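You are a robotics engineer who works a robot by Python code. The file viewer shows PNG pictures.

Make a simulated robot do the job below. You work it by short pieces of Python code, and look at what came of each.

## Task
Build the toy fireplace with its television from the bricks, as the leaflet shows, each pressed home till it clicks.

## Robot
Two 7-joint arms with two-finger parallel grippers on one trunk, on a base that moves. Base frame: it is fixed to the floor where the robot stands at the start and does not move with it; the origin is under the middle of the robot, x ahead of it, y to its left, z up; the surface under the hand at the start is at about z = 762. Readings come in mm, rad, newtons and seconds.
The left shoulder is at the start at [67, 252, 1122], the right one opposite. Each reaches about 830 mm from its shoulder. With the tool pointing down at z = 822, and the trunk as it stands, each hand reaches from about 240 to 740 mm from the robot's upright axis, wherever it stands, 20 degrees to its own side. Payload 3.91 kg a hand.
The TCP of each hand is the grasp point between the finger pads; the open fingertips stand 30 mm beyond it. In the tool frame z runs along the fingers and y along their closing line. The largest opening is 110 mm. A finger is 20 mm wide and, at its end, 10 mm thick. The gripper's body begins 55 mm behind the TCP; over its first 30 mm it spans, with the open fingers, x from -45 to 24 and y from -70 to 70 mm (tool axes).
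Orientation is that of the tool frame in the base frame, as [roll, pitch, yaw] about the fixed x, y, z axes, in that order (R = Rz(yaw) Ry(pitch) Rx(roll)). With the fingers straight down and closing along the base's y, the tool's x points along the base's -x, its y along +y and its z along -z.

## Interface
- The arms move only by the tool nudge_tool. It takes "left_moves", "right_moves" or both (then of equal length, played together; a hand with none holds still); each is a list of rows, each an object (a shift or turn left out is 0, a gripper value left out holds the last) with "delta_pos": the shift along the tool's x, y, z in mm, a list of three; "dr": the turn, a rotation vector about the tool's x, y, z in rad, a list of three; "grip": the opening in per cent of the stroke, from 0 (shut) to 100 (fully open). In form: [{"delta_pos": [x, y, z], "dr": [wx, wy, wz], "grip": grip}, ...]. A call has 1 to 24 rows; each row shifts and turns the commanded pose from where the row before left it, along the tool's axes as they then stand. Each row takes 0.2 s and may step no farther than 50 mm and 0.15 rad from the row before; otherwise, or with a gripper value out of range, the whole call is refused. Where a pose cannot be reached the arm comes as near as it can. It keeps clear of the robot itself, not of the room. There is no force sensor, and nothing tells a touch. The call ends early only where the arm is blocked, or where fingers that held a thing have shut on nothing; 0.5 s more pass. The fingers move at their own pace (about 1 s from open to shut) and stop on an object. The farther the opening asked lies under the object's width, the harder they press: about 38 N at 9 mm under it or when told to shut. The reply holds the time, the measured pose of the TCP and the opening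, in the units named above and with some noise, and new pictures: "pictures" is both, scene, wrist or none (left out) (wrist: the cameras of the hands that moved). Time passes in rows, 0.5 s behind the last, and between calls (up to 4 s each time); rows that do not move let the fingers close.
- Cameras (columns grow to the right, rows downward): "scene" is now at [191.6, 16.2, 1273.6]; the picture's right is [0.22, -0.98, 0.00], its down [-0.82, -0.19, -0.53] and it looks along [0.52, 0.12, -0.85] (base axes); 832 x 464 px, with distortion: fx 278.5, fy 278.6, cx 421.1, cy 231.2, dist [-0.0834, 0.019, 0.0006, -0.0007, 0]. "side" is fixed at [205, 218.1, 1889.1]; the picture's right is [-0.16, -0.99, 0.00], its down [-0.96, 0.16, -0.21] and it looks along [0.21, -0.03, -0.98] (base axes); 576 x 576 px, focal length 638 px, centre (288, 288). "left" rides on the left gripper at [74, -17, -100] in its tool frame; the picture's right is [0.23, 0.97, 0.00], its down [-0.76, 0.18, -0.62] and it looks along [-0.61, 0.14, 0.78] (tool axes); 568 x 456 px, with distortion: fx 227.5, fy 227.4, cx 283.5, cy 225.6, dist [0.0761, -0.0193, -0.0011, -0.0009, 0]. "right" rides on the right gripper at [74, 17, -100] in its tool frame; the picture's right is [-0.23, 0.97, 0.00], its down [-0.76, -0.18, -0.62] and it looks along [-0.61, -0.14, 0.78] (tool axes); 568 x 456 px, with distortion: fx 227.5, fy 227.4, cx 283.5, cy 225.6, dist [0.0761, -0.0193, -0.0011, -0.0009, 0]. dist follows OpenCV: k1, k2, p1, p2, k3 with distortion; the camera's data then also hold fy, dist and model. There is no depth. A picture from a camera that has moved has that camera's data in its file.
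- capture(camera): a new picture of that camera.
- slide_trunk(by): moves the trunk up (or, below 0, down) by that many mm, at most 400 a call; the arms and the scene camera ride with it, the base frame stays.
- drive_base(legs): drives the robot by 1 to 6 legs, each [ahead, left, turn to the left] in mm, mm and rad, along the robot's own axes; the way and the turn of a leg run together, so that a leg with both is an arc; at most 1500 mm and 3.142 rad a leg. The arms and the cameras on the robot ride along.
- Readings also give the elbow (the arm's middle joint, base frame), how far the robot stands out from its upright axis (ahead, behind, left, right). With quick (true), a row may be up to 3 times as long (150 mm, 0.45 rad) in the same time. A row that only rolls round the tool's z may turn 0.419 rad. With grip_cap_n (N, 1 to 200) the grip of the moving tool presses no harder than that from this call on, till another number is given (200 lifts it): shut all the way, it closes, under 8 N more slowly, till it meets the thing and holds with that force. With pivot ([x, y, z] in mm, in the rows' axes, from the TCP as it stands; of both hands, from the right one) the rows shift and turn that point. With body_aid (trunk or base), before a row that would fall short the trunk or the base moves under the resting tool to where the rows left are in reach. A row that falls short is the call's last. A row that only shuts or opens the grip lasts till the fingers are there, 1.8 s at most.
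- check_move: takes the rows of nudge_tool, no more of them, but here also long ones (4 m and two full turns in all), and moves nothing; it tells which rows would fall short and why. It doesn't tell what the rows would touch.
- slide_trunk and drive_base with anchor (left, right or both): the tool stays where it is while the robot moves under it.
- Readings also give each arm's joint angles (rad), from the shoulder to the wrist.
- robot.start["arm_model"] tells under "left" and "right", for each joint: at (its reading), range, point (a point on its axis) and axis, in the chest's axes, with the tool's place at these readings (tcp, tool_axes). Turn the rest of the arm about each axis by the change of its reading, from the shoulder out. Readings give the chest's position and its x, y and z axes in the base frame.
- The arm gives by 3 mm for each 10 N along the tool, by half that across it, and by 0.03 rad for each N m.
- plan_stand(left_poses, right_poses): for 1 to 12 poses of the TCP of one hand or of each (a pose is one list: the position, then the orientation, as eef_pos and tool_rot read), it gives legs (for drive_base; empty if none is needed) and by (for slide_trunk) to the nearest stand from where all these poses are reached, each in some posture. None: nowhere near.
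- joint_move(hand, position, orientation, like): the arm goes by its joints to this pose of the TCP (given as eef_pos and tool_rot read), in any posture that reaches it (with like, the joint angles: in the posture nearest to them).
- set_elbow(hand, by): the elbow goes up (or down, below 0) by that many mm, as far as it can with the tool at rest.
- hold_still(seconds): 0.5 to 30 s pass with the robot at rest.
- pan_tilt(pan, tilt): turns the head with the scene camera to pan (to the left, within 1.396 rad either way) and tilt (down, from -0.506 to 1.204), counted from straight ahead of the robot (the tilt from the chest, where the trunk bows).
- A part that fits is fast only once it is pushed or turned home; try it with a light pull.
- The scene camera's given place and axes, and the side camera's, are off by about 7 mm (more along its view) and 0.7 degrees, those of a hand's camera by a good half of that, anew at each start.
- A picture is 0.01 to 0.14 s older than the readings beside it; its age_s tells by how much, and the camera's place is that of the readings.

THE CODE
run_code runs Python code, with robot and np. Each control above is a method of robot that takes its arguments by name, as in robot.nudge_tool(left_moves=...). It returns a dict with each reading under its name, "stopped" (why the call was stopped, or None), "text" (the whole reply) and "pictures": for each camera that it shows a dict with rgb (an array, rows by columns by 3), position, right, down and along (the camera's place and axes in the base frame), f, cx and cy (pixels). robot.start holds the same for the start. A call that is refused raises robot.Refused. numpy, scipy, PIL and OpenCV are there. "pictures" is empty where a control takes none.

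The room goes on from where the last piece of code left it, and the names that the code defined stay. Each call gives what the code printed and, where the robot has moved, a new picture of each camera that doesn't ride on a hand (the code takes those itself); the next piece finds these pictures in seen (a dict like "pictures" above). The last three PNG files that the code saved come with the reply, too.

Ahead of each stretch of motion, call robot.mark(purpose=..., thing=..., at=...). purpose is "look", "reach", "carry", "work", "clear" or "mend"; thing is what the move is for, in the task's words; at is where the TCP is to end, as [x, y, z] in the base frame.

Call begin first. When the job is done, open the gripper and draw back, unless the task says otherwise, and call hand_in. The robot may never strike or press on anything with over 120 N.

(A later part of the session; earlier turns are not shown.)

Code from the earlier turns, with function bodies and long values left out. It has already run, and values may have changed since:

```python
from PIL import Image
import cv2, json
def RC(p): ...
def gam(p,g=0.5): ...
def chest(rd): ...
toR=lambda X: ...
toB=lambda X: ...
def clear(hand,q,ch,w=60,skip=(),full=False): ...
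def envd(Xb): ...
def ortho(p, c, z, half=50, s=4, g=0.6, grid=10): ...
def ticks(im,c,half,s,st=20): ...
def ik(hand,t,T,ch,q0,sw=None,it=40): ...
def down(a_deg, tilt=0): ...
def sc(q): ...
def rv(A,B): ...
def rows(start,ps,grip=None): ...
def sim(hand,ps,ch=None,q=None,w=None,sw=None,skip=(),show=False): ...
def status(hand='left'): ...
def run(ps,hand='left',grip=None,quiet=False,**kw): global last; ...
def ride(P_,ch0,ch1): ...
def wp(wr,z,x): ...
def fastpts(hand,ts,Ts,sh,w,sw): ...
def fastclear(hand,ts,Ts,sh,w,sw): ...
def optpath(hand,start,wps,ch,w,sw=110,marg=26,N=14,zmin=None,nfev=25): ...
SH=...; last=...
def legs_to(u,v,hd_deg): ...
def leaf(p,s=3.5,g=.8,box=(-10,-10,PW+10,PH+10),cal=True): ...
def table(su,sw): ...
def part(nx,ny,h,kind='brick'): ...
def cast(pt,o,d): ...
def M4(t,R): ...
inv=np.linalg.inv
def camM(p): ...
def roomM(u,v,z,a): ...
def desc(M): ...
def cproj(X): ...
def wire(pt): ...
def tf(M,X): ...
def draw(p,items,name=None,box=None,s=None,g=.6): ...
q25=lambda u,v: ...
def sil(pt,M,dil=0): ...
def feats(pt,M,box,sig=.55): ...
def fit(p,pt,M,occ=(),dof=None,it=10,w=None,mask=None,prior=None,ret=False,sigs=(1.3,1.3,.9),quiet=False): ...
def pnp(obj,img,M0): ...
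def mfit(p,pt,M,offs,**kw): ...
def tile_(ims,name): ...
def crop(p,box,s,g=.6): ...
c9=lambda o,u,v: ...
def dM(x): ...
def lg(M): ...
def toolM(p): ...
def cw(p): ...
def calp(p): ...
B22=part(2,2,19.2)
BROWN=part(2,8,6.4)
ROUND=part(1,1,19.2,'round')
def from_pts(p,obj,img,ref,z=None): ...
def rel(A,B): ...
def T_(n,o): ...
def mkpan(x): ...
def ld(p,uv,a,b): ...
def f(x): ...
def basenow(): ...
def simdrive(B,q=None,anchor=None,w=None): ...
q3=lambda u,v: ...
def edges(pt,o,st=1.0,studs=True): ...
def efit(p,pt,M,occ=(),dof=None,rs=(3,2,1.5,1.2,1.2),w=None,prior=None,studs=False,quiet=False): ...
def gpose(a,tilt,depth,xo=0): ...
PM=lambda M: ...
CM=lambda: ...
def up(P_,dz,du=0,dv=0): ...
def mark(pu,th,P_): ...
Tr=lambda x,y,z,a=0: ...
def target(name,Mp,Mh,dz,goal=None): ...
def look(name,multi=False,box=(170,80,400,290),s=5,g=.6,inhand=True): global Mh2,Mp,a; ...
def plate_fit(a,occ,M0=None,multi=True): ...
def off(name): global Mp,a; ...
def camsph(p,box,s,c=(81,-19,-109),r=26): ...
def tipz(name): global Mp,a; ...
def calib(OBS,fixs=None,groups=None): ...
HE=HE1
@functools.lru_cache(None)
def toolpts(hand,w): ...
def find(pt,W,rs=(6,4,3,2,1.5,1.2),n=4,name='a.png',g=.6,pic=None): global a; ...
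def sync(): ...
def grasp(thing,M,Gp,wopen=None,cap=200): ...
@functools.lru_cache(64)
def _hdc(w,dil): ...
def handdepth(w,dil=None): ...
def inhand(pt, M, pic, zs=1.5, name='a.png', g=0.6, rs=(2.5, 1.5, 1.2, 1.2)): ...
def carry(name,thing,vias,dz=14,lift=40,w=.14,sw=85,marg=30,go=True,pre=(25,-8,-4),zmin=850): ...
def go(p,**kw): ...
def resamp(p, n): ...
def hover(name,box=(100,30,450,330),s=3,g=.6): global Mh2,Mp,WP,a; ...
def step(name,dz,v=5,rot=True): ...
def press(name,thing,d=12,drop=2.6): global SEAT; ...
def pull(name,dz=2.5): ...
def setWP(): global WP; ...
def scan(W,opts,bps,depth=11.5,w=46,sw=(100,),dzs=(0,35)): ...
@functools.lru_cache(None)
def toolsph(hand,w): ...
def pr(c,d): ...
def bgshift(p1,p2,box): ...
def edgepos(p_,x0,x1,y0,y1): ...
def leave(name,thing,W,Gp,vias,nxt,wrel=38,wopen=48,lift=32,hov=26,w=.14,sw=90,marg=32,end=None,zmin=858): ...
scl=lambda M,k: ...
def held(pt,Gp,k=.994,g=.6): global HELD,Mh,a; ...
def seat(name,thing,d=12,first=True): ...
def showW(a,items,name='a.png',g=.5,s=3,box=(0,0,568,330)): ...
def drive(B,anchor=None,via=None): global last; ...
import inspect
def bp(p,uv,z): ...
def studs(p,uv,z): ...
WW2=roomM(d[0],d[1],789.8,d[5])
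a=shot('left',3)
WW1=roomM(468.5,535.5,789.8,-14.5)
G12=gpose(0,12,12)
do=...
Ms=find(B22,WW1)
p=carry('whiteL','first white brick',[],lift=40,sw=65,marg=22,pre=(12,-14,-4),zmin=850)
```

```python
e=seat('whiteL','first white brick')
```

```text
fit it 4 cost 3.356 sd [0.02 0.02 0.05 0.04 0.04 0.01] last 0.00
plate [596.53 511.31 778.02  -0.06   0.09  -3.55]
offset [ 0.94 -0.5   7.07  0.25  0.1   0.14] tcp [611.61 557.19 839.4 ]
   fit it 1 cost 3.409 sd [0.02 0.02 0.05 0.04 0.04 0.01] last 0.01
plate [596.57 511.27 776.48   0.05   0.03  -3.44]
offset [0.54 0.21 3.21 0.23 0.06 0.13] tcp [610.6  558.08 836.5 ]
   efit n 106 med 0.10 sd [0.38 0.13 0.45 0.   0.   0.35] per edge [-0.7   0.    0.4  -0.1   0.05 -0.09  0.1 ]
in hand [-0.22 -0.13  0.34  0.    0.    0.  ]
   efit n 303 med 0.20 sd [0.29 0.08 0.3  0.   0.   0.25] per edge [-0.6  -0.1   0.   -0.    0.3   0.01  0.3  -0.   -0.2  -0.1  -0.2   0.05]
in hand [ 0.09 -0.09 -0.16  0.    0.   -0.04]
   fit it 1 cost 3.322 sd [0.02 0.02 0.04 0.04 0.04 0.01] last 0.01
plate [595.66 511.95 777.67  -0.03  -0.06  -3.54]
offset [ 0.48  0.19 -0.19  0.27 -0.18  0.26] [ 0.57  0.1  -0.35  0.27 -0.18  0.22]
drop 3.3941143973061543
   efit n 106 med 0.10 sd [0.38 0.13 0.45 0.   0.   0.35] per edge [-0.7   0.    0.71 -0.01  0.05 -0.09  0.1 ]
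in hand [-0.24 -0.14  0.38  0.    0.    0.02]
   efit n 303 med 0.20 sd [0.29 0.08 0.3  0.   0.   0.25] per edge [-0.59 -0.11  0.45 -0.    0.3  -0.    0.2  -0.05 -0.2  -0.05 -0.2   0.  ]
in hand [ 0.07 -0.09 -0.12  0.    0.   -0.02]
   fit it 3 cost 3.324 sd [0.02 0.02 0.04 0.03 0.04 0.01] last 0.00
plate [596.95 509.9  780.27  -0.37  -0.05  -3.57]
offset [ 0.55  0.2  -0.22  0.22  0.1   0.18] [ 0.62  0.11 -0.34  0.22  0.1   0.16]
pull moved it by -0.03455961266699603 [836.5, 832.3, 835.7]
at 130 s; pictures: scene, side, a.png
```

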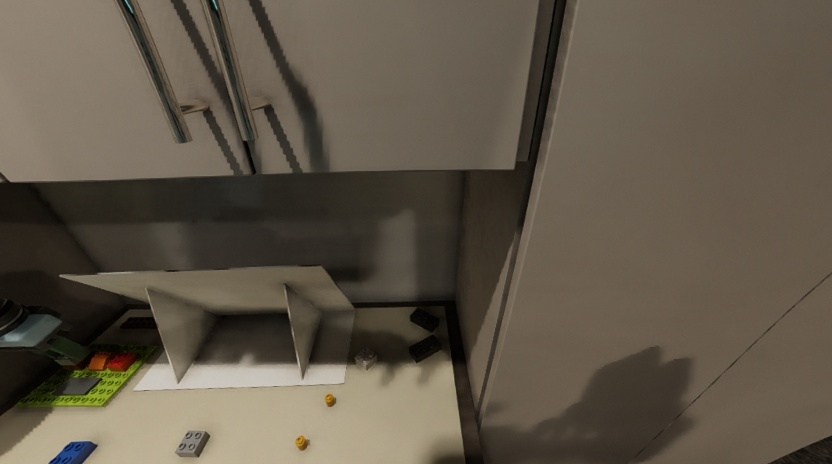

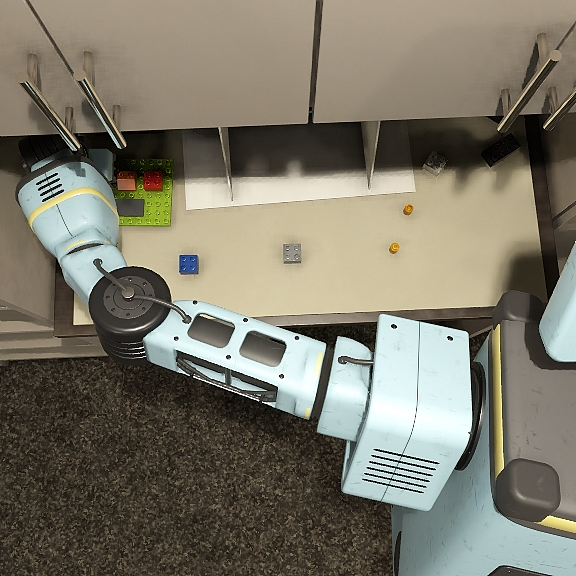

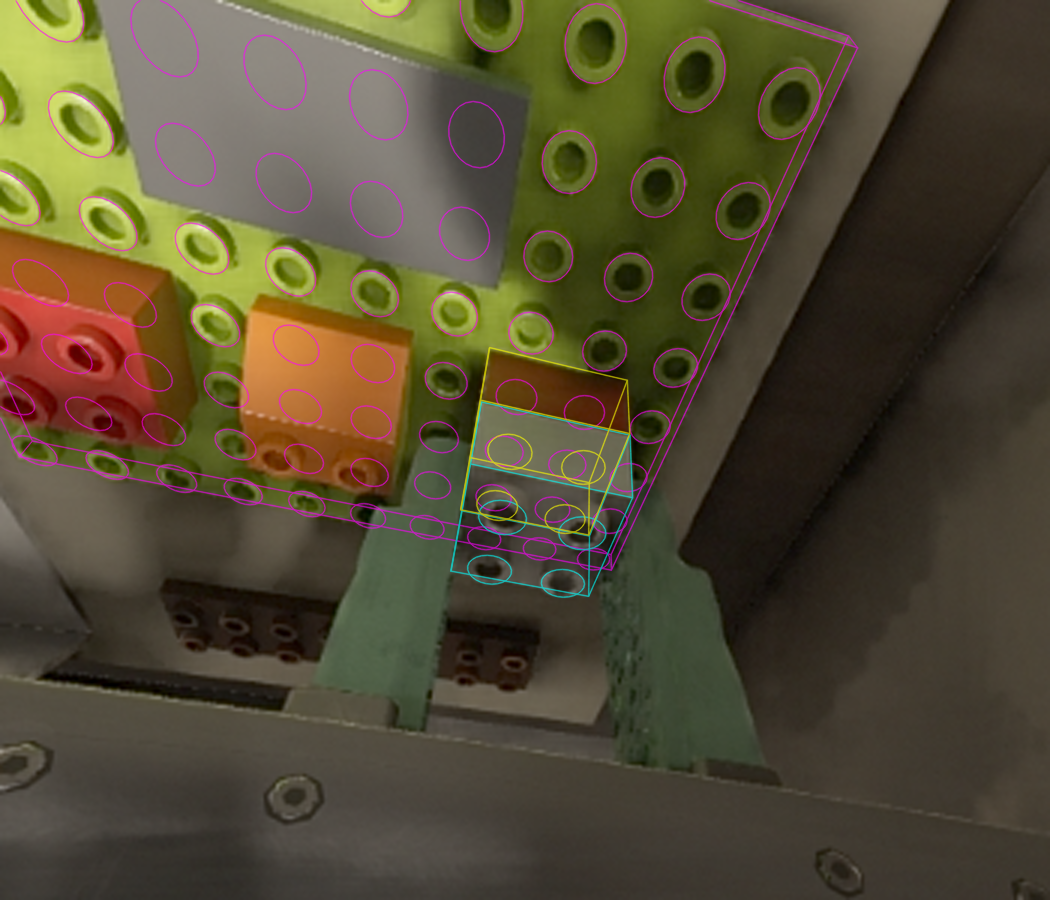

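```python
WP=roomM(596.3,511,777.2,-3.5)
scan(WW2,[(-90,25),(-90,30),(-90,33),(-90,36)],[tuple(basenow())],depth=11,w=44,sw=(70,85,100))
G32=gpose(-90,32,11)
do,q=leave('whiteL','first white brick',WW2,G32,[(toB([500,450,880]),down(-8,15)),(toB([480,200,880]),down(-20,22)),(toB([520,0,870]),down(-35,30))],'second white brick',wrel=38,wopen=46,lift=32,hov=28,sw=80,marg=30,zmin=858)
print(sorted(clear('left',q,chest(last),46,full=True))[:6]); print([j['range'] for j in robot.start['arm_model']['left']['joints']] if 'joints' in robot.start['arm_model']['left'] else robot.start['arm_model']['left'].keys())
```

```text
-90  25    6/398
 -90  30   20/387
 -90  33   24/382
 -90  36   29/377
n 18 worst (18.8, 'left', 'wrist', 0) bad [] q [ 1.45  0.96 -1.27  2.09  0.8  -1.14  0.77] sw 100
[[609. 605. 594. 584. 574. 564. 556. 548. 541. 535. 531. 529. 533. 543. 565. 594. 608. 609.]
 [558. 542. 500. 458. 417. 375. 333. 290. 248. 205. 163. 120.  77.  36.  -1. -31. -44. -44.]
 [849. 865. 867. 868. 870. 872. 874. 875. 876. 877. 878. 878. 876. 872. 866. 857. 844. 832.]]
n 1 worst (30.9, 'strut', 'body', 0) bad [] q [ 1.41  0.94 -1.29  2.05  0.74 -1.09  0.78] sw 99
[(30.587350399948363, 'panel', 'wrist'), (34.60682342171174, 'strut', 'body'), (97.67658756270487, 'table', 'cam'), (145.43979209102633, 'wall', 'tip'), (150.198347470461, 'cab', 'elbow'), (173.24512937327245, 'right', 'tip')]
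dict_keys(['at', 'range', 'point', 'axis', 'slides', 'tcp', 'tool_axes'])
at 130 s; pictures: none, as the robot has not moved
```

```python
pp=inspect.getclosurevars(do).nonlocals['p'];q=np.array(last['left_joint angles']);cl=[]
for t,T in pp:
    q,ok=ik('left',t,T,chest(last),q);cl.append(clear('left',q,chest(last),46))
print([(round(c[0]),c[1],c[2]) for c in cl])
assert min(c[0] for c in cl[2:])>22
do();Ms=find(B22,WW2)
```

```text
[(19, 'left', 'wrist'), (33, 'left', 'wrist'), (57, 'panel', 'wrist'), (36, 'panel', 'motor'), (30, 'panel', 'neck'), (33, 'panel', 'motor'), (29, 'strut', 'tip'), (35, 'strut', 'tip'), (49, 'strut', 'tip'), (64, 'panel', 'motor'), (70, 'panel', 'motor'), (59, 'strut', 'tip'), (44, 'strut', 'tip'), (30, 'strut', 'tip'), (34, 'strut', 'finger'), (33, 'strut', 'body'), (27, 'panel', 'wrist'), (31, 'panel', 'wrist')]
t 134.2 stop None room [612.31 -46.53 828.3 ] err [ 3.32 -2.12 -3.94] [-0.14  0.54 -0.16] w 46.5 
 q [1.511, 0.956, -1.335, 2.072, 0.813, -1.119, 0.794] sw 98 (27.893304472965568, 'panel', 'wrist') base [44.7, -119.8, -0.384] chest [92.9, -139.3, 1131.9]
   efit n 206 med 0.20 sd [0.06 0.13 0.   0.   0.   0.31] per edge [-0.15 -0.1   0.11 -0.09  0.3  -0.19  0.11  0.1  -0.3 ]
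fixed z [621.37 -52.38 789.8    0.     0.    52.07]
edge    [620.72 -51.99 790.43   0.     0.    52.12]
   fit it 7 cost 2.208 sd [0.06 0.28 0.18 0.   0.   0.2 ] last 0.00
photo   [622.22 -52.64 789.03   0.     0.    51.85]
at 134 s; pictures: scene, side, a.png
```

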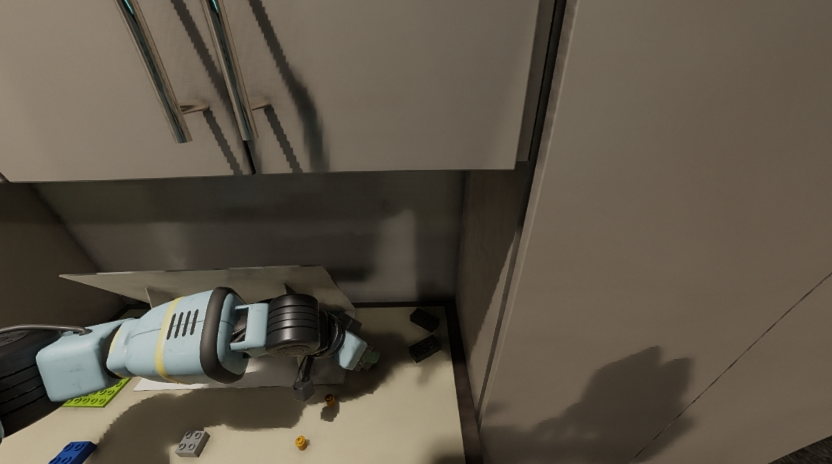

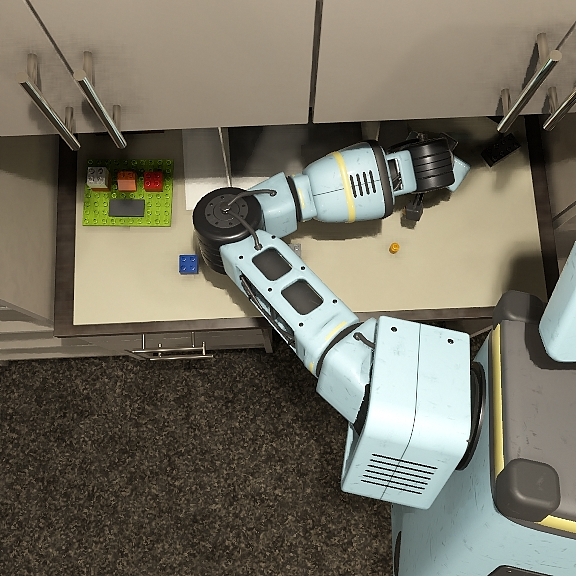

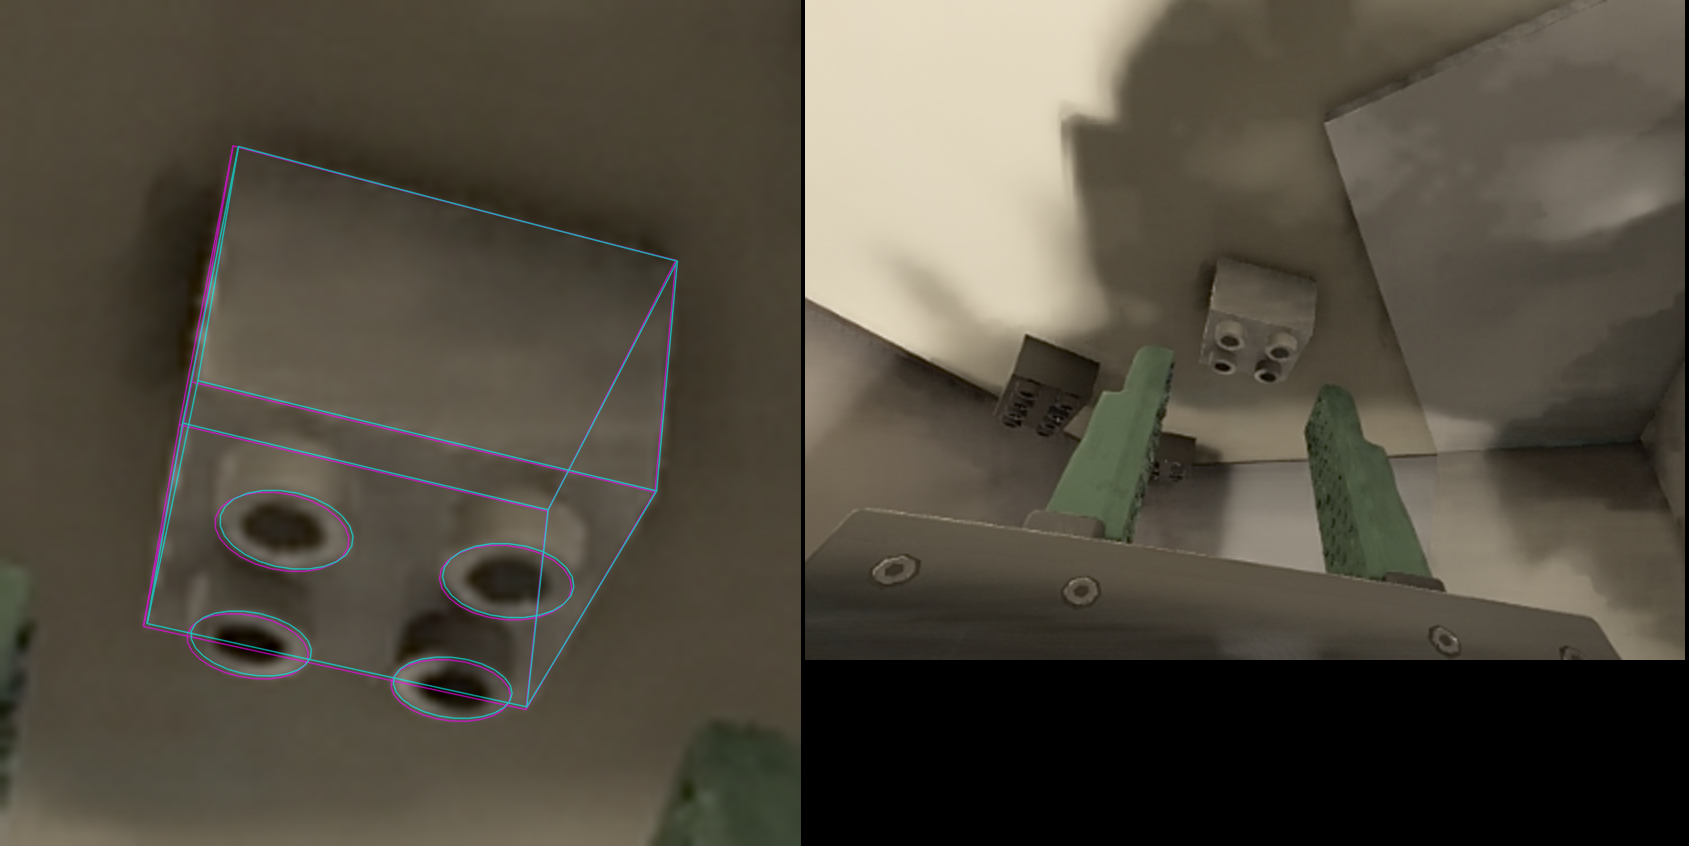

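```python
aW2=a
G32=gpose(-90,32,10.3)
grasp('second white brick',Ms[0],G32); G32b=gpose(0,32,10.3); held(B22,G32b);sync()
p=carry('whiteR','second white brick',[(toB([520,0,875]),down(-35,32)),(toB([480,200,880]),down(-20,32)),(toB([510,420,875]),down(-8,32))],lift=42,sw=85,marg=40,pre=(16,-20,-4),zmin=862)
def cls(pp,w,q=None):
    q=np.array(last['left_joint angles']) if q is None else q;cl=[]
    for t,T in pp:
        q,ok=ik('left',t,T,chest(last),q);cl.append(clear('left',q,chest(last),w))
    print([(round(c[0]),c[1],c[2]) for c in cl]);return q
cls(p,31);
```

```text
grasp at [611.56 -45.99 803.32] [ -0.75   0.55 -24.98] [ 0.38 -0.54  0.46]
n 4 worst (32.0, 'strut', 'body', 3) bad [] q [ 1.46  0.95 -1.36  2.04  0.75 -1.05  0.79] sw 97
t 135.9 stop None room [610.5  -44.83 805.4 ] err [-1.06  1.16  2.08] [-0.12  0.39 -0.38] w 30.4 
 q [1.459, 0.953, -1.347, 2.044, 0.752, -1.058, 0.794] sw 97 (30.86008198288318, 'strut', 'body') base [44.7, -119.8, -0.384] chest [92.8, -139.3, 1131.9]
   efit n 98 med 0.11 sd [0.58 0.15 0.34 0.   0.   0.39] per edge [-0.05  0.   -0.    0.2  -0.    0.09]
in hand [-0.11 -0.15  0.49  0.    0.    0.04]
   efit n 305 med 0.27 sd [0.47 0.09 0.22 0.   0.   0.31] per edge [ 0.1  -0.2  -0.43  0.34  0.18  0.1   0.42 -0.12 -0.17  0.1  -0.34  0.04]
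in hand [ 0.74 -0.12 -0.14  0.    0.   -0.02]
vs plan [-0.06 -0.21  0.21  0.    0.   -0.02] tip corners [-15.81  -5.21]
n 17 worst (30.8, 'strut', 'body', 0) bad [] q [ 1.41  1.85 -1.49  1.62  1.8  -0.47 -0.11] sw 60
n 1 worst (65.1, 'panel', 'motor', 0) bad [] q [ 1.41  1.82 -1.52  1.61  1.81 -0.43 -0.12] sw 59
[[610. 603. 572. 550. 543. 542. 541. 540. 540. 541. 542. 545. 550. 560. 573. 587. 597.]
 [-45. -44. -39. -10.  31.  73. 115. 157. 198. 240. 282. 324. 366. 406. 445. 461. 463.]
 [822. 850. 874. 890. 894. 894. 892. 890. 887. 884. 881. 877. 873. 868. 862. 852. 845.]]
[(31, 'strut', 'body'), (31, 'panel', 'wrist'), (52, 'strut', 'body'), (55, 'strut', 'finger'), (42, 'strut', 'tip'), (44, 'strut', 'tip'), (49, 'strut', 'tip'), (63, 'strut', 'tip'), (71, 'panel', 'motor'), (57, 'strut', 'finger'), (43, 'strut', 'tip'), (39, 'strut', 'tip'), (41, 'strut', 'tip'), (48, 'strut', 'finger'), (64, 'panel', 'motor'), (62, 'panel', 'motor'), (59, 'panel', 'motor')]
at 136 s; pictures: scene, side, a.png
```

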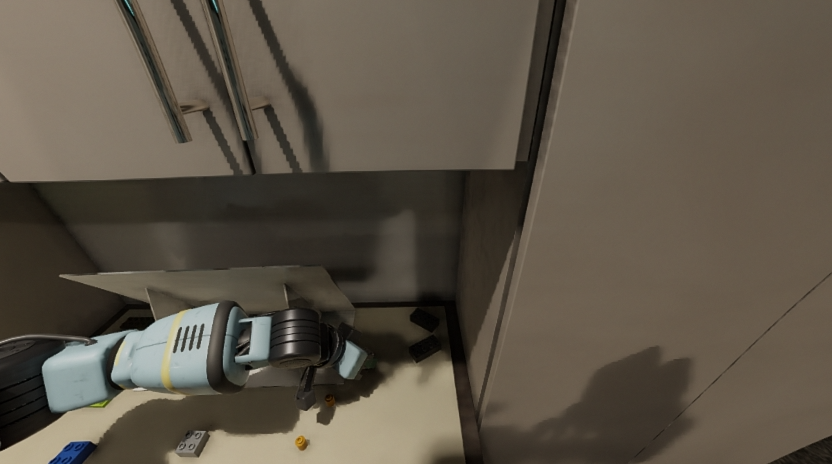

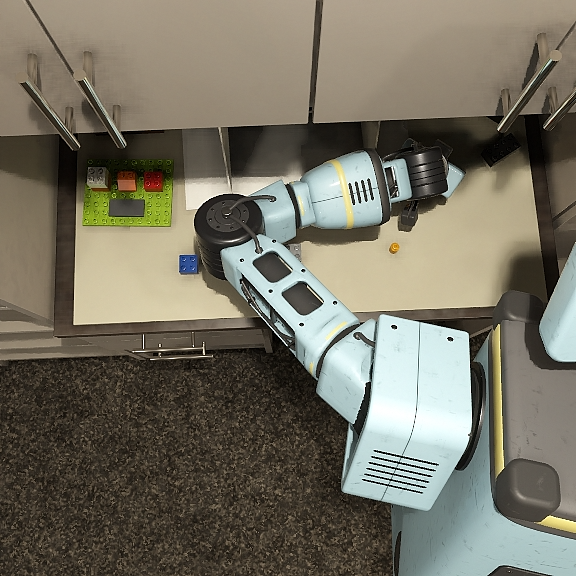

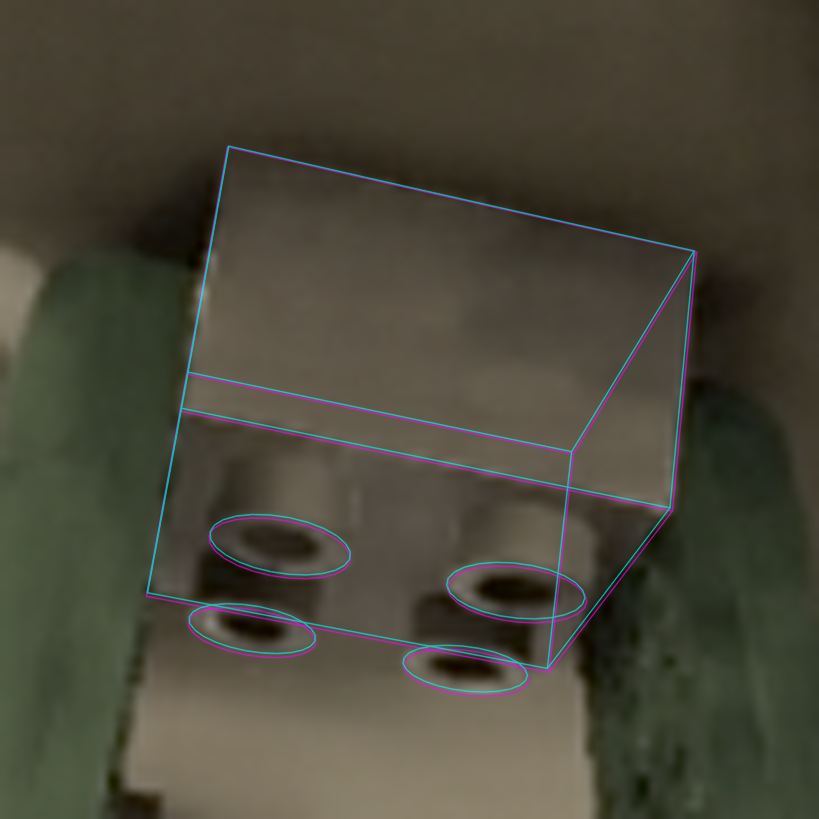

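```python
go(p);sync();e=hover('whiteR',box=(150,30,500,330))
```

```text
t 139.8 stop None room [594.57 461.7  847.2 ] err [-2.18 -1.39  2.67] [-0.26  0.14  0.18] w 30.4 
 q [1.463, 1.852, -1.518, 1.634, 1.756, -0.487, -0.079] sw 62 (57.93796085255309, 'panel', 'motor') base [44.7, -119.8, -0.384] chest [92.7, -139.3, 1132.1]
   efit n 112 med 0.10 sd [0.5  0.12 0.29 0.   0.   0.38] per edge [-0.    0.   -1.2  -0.05 -0.25 -0.1   0.1 ]
in hand [-0.33 -0.03  0.35 -0.    0.   -0.04]
   efit n 307 med 0.20 sd [0.41 0.09 0.2  0.   0.   0.31] per edge [ 0.1  -0.1  -0.25  0.3   0.1   0.    0.45 -0.2  -0.3  -0.1  -0.5   0.  ]
in hand [ 0.46  0.01 -0.26 -0.    0.   -0.06]
   fit it 1 cost 3.503 sd [0.02 0.03 0.04 0.03 0.04 0.02] last 0.01
plate [597.21 511.77 777.18   0.     0.08  -3.41]
offset [-2.06 -0.94 16.93  0.24  0.03  0.16] [-1.6  -0.92 16.67  0.24  0.03  0.1 ]
at 140 s; pictures: scene, side, a.png
```

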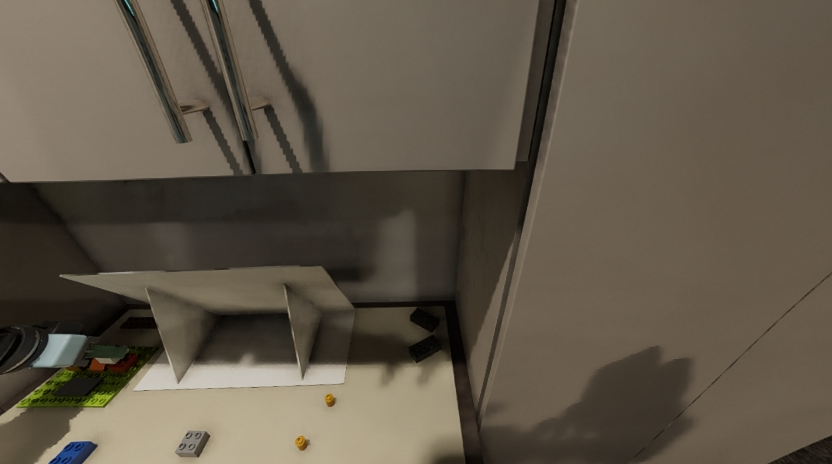

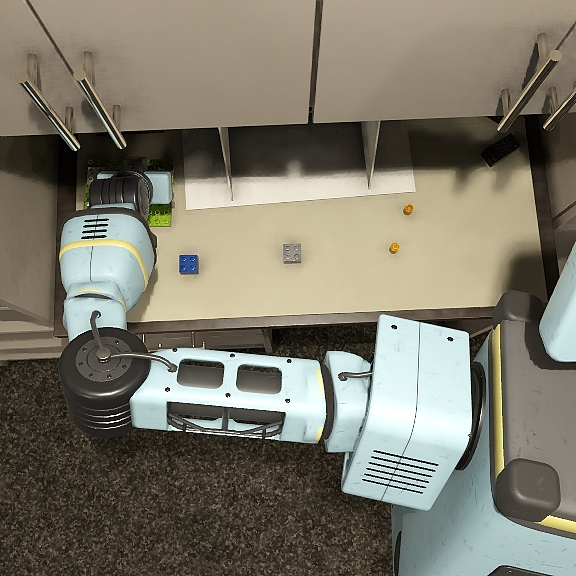

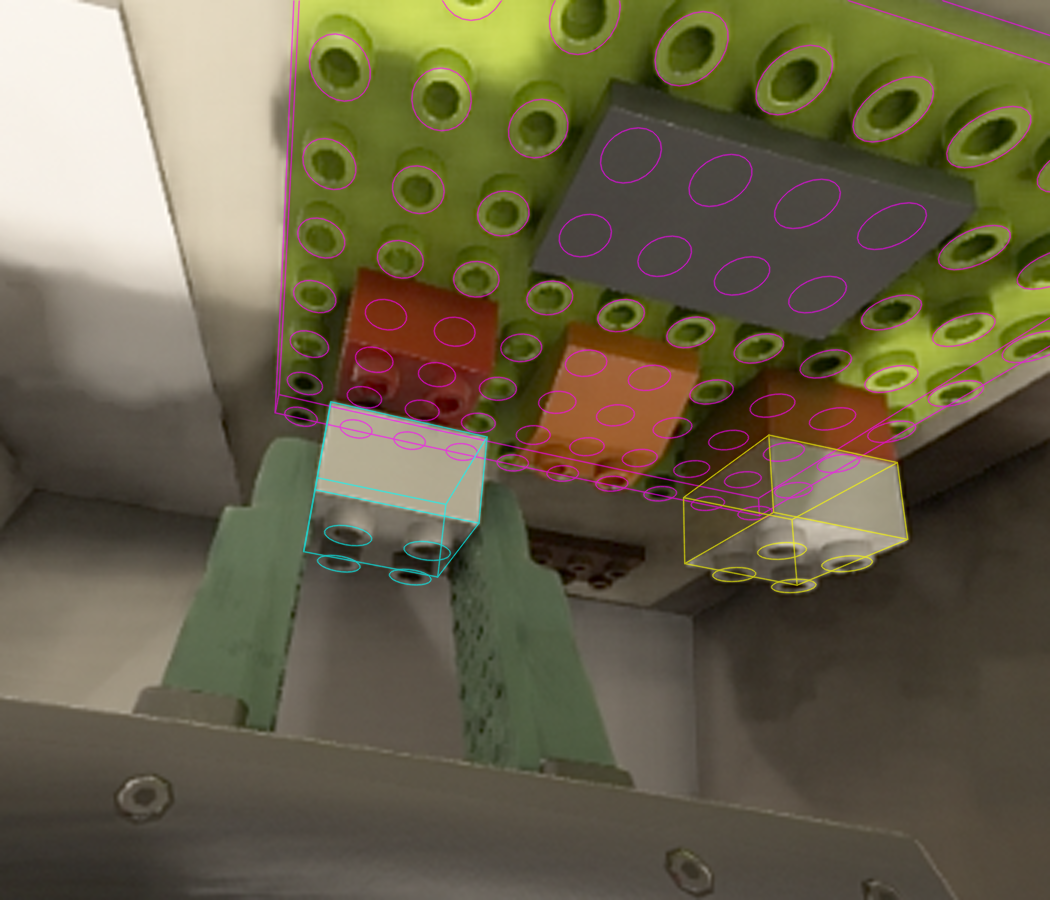

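```python
e=seat('whiteR','second white brick',d=11.5)
```

```text
fit it 2 cost 3.485 sd [0.02 0.02 0.04 0.03 0.04 0.02] last 0.00
plate [596.48 510.16 776.45   0.05   0.07  -3.47]
offset [ 0.57  0.99  5.93 -0.28 -0.    0.12] tcp [597.26 463.72 834.7 ]
   fit it 1 cost 3.541 sd [0.02 0.02 0.03 0.02 0.04 0.02] last 0.00
plate [596.55 510.51 776.1    0.03   0.02  -3.43]
offset [ 0.61 -0.01  3.69 -0.23 -0.11  0.12] tcp [599.2  462.64 832.4 ]
   efit n 112 med 0.11 sd [0.51 0.12 0.3  0.   0.   0.38] per edge [ 0.    0.    0.22 -0.11 -0.2  -0.1   0.21]
in hand [-0.64 -0.1   0.49 -0.    0.   -0.02]
   efit n 307 med 0.20 sd [0.39 0.09 0.19 0.   0.   0.31] per edge [ 0.1  -0.1  -0.2   0.2   0.2   0.    0.6  -0.1  -0.3  -0.1  -0.5   0.05]
in hand [ 0.28 -0.03 -0.21  0.    0.   -0.06]
   fit it 3 cost 3.507 sd [0.02 0.03 0.04 0.03 0.04 0.02] last 0.01
plate [596.43 511.57 776.75   0.17   0.1   -3.28]
offset [ 0.48  0.03  0.22 -0.34 -0.43  0.08] [ 0.76 -0.    0.02 -0.34 -0.43  0.02]
drop 3.4674988805232303
   efit n 112 med 0.11 sd [0.51 0.12 0.3  0.   0.   0.38] per edge [ 0.   -0.01  0.3  -0.05 -0.3  -0.11  0.2 ]
in hand [-0.5  -0.06  0.4   0.    0.   -0.02]
   efit n 307 med 0.21 sd [0.39 0.09 0.19 0.   0.   0.3 ] per edge [ 0.01 -0.11 -0.14  0.18  0.04 -0.    0.6  -0.2  -0.31 -0.09 -0.5   0.1 ]
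in hand [ 0.24 -0.02 -0.17  0.    0.   -0.06]
   fit it 4 cost 3.563 sd [0.02 0.03 0.04 0.03 0.04 0.02] last 0.01
plate [596.75 511.26 780.18  -0.06   0.23  -3.35]
offset [ 0.39 -0.04  0.34 -0.31 -0.21  0.05] [ 0.62 -0.06  0.16 -0.31 -0.21 -0.  ]
pull moved it by 0.11477582175226786 [832.4, 829.7, 832.7]
at 144 s; pictures: scene, side, a.png
```

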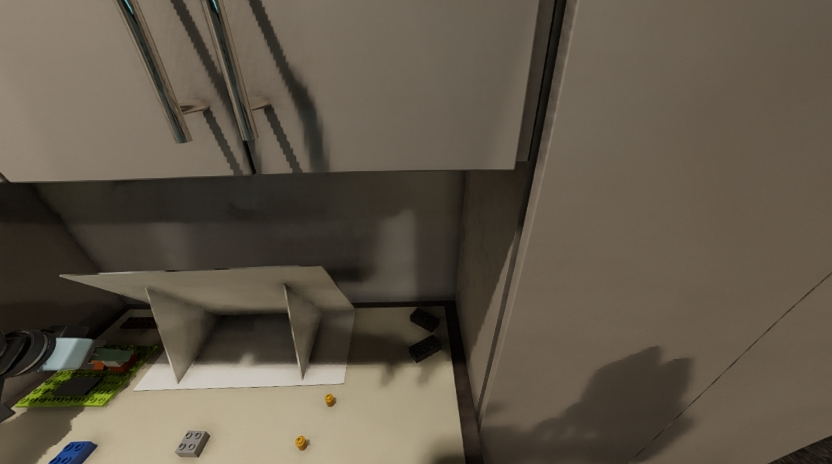

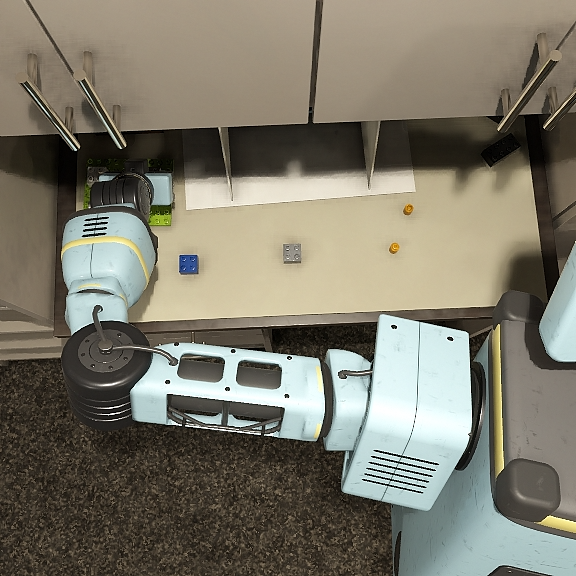

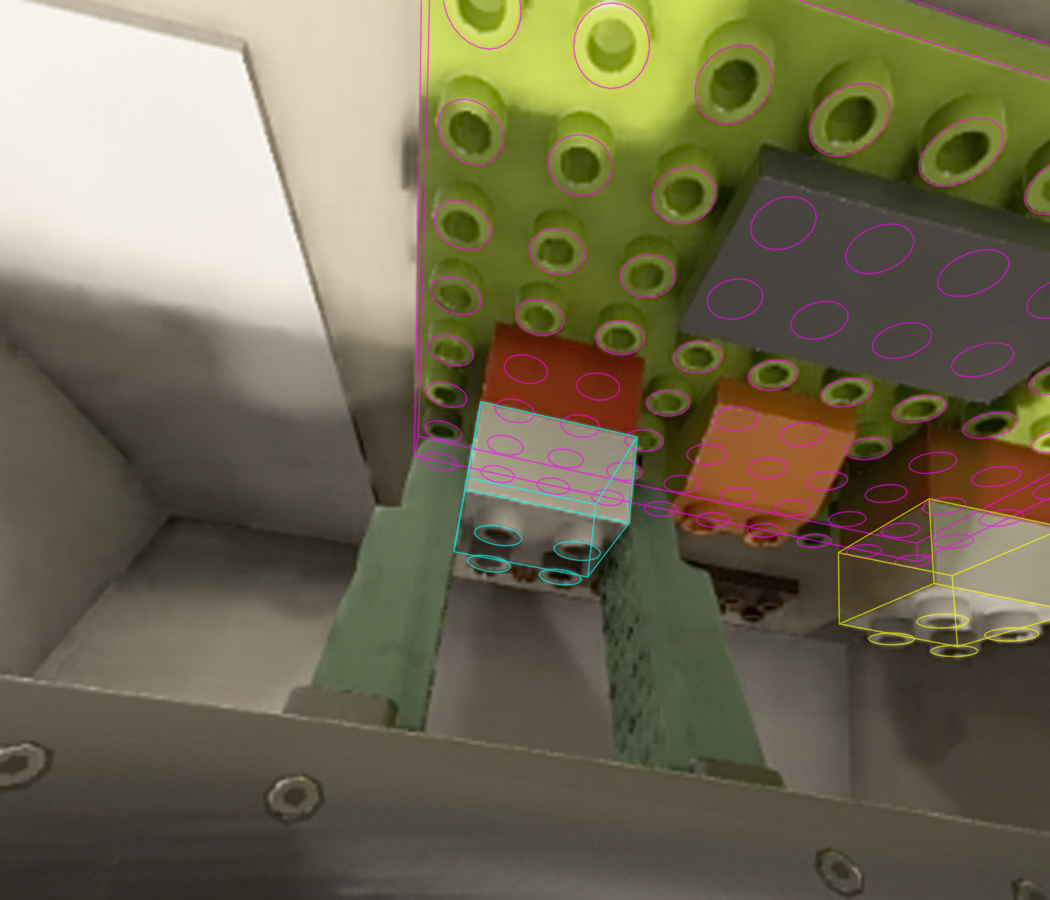

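```python
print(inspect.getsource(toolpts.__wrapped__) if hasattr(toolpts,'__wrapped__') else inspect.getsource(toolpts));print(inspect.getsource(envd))
WP=roomM(596.5,511,777.2,-3.4)
print([(s['id'],s['cam'],s['rd']['time_s']) for s in SH[-24:]])
print({k:v for k,v in BROWN.items() if not hasattr(v,'shape')},{k:v for k,v in ROUND.items() if not hasattr(v,'shape')})
```

```text
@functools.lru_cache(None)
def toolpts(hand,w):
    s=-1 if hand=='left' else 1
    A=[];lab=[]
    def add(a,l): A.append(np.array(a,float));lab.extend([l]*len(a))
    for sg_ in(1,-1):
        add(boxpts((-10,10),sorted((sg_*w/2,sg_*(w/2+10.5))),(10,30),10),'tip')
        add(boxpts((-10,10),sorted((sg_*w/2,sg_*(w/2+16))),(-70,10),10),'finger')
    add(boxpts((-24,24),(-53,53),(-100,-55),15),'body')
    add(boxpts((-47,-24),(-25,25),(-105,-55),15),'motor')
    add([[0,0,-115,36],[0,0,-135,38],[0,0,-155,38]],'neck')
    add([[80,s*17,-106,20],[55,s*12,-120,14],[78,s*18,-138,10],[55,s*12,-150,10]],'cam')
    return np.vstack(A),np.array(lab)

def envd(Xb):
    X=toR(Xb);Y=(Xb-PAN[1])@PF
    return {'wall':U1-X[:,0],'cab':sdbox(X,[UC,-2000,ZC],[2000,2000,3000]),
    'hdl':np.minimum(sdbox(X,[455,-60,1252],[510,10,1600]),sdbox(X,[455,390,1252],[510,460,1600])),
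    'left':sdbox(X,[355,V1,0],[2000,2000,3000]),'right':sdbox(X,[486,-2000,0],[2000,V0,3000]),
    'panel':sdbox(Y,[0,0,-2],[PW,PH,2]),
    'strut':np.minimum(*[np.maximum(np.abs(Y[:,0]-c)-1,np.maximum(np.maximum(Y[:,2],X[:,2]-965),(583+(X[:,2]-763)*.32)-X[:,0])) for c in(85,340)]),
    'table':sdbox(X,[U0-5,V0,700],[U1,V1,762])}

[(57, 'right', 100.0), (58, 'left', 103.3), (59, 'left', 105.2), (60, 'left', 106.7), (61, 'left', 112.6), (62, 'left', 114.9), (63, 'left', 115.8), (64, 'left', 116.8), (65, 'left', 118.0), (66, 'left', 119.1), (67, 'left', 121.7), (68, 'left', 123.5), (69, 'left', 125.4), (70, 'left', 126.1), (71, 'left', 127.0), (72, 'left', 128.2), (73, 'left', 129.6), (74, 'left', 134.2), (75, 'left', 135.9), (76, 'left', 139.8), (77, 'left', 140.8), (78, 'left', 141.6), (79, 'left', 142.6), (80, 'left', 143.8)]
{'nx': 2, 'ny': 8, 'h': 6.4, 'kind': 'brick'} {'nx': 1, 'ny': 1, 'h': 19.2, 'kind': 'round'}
at 144 s; pictures: none, as the robot has not moved
```

```python
WBR=roomM(727,507,777,-.6)
ims=[]
for i in(69,76):
    s=SH[i];M=efit(s,BROWN,inv(cw(s))@WBR,dof=[0,1,5],rs=(3,2,1.5,1.2),occ=[(B22,inv(HE)@inv(G12 if i==69 else G32b))]);print(desc(cw(s)@M))
    im=draw(s,[(BROWN,M)],box=(100,180,440,300),s=4,g=.45)
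    for u,col in((794,(255,255,0)),(784,(0,255,255))):
        uv=cproj(tf(inv(cw(s)),toB(np.array([[u,v,762] for v in np.linspace(400,639,12)]))))
        for x,y in (uv-[100,180]+.5)*4-.5: cv2.circle(im,(int(x),int(y)),1,col,-1)
    ims.append(im)
Image.fromarray(np.vstack(ims)).save('a.png')
```

```text
efit n 244 med 0.19 sd [0.2  0.17 0.   0.   0.   0.26] per edge [-0.01 -0.19  0.19  0.21 -0.3  -0.1   0.1 ]
[729.86 508.54 777.    -0.     0.    -0.6 ]
   efit n 103 med 0.10 sd [1.01 0.34 0.   0.   0.   1.3 ] per edge [ 0.1   0.2  -0.3  -0.05  0.  ]
[729.69 508.86 777.     0.     0.    -0.31]
at 144 s; pictures: a.png
```

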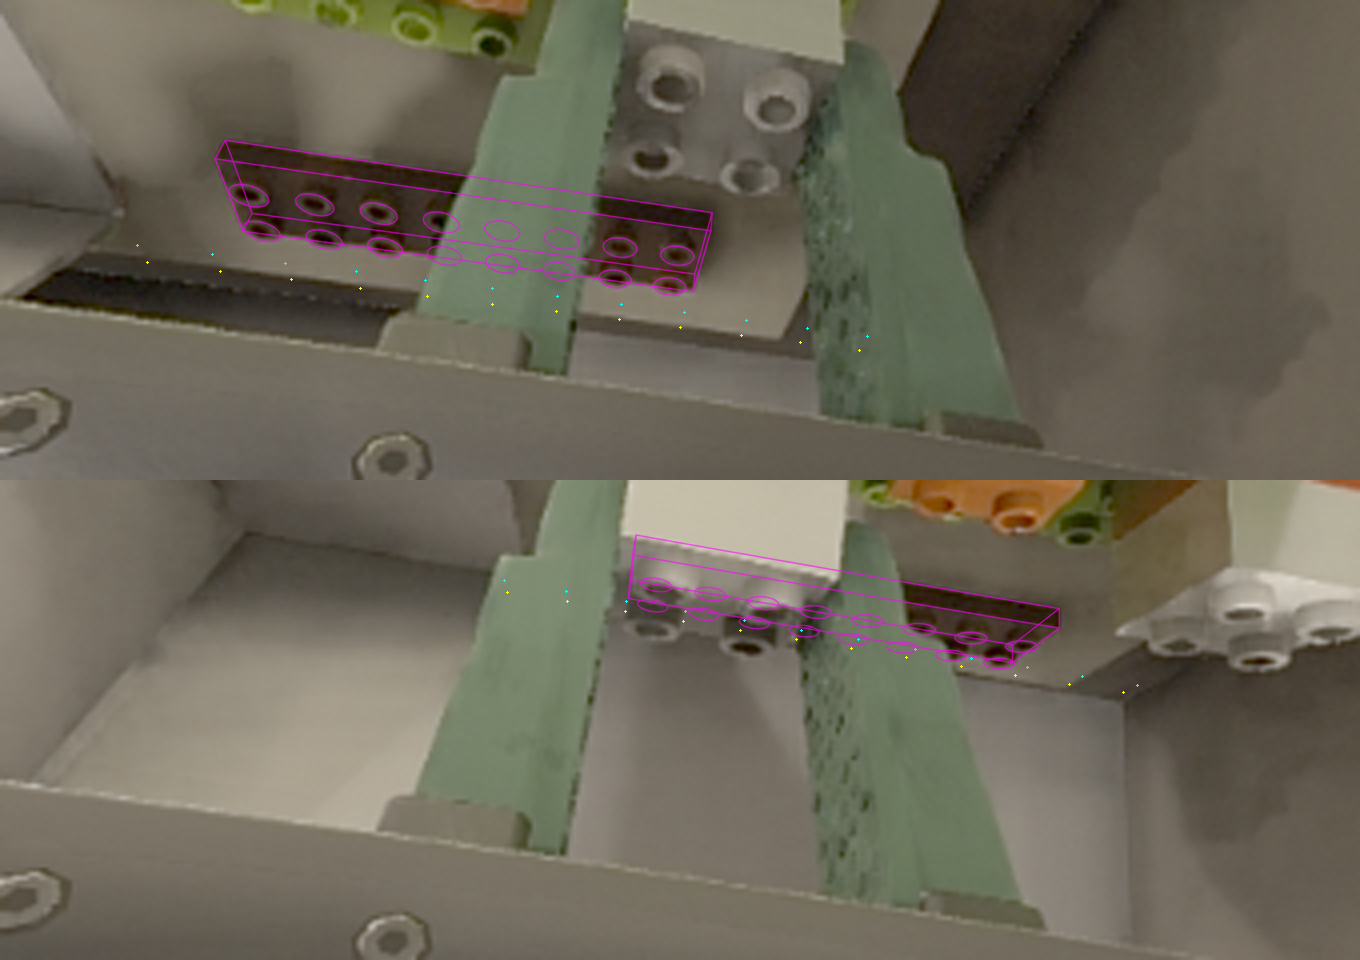

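```python
ls=[s for s in SH if s['cam']=='left']
ims=[]
for s in ls:
    C=cw(s);P=toB(np.array([[794,v,766] for v in (450,500,550,600)]));Xc=tf(inv(C),P)
    if (Xc[:,2]>20).all():
        uv=cproj(Xc);ok=((uv[:,0]>0)&(uv[:,0]<568)&(uv[:,1]>0)&(uv[:,1]<265)).sum()
        if ok>=2: print(s['id'],s['rd']['time_s'],toR(C[:3,3]).round(),ok,end=' | ')
```

```text
5 11.3 [ 705.  482. 1111.] 4 | 6 13.3 [ 749.  356. 1119.] 2 | 7 17.2 [577. 424. 978.] 3 | 47 77.0 [697. 518. 914.] 2 | 51 89.4 [497. 450. 893.] 2 | 52 90.2 [497. 453. 887.] 2 | 62 114.9 [501. 550. 896.] 4 | 63 115.8 [501. 547. 890.] 4 | 64 116.8 [502. 548. 885.] 4 | 65 118.0 [501. 549. 882.] 3 | 66 119.1 [500. 549. 885.] 3 | 69 125.4 [513. 549. 927.] 3 | 70 126.1 [514. 548. 922.] 2 | 71 127.0 [513. 548. 917.] 2 | 73 129.6 [513. 548. 917.] 2 | 76 139.8 [476. 453. 891.] 4 | 77 140.8 [478. 454. 879.] 4 | 78 141.6 [478. 453. 876.] 4 | 79 142.6 [478. 454. 872.] 4 | 80 143.8 [478. 454. 877.] 4 |
at 144 s; pictures: none, as the robot has not moved
```

```python
ims=[ticks(ortho(SH[i],(750,520),766,half=90,s=3,g=.45).copy(),(750,520),90,3) for i in(5,47,7,69,62,76)]
Image.fromarray(np.vstack([np.hstack(ims[:3]),np.hstack(ims[3:])])).save('a.png')
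Image.fromarray(cv2.resize(gam(SH[47],.5),None,fx=2,fy=2,interpolation=cv2.INTER_CUBIC)).save('b.png')
```

```text
at 144 s; pictures: a.png, b.png
```

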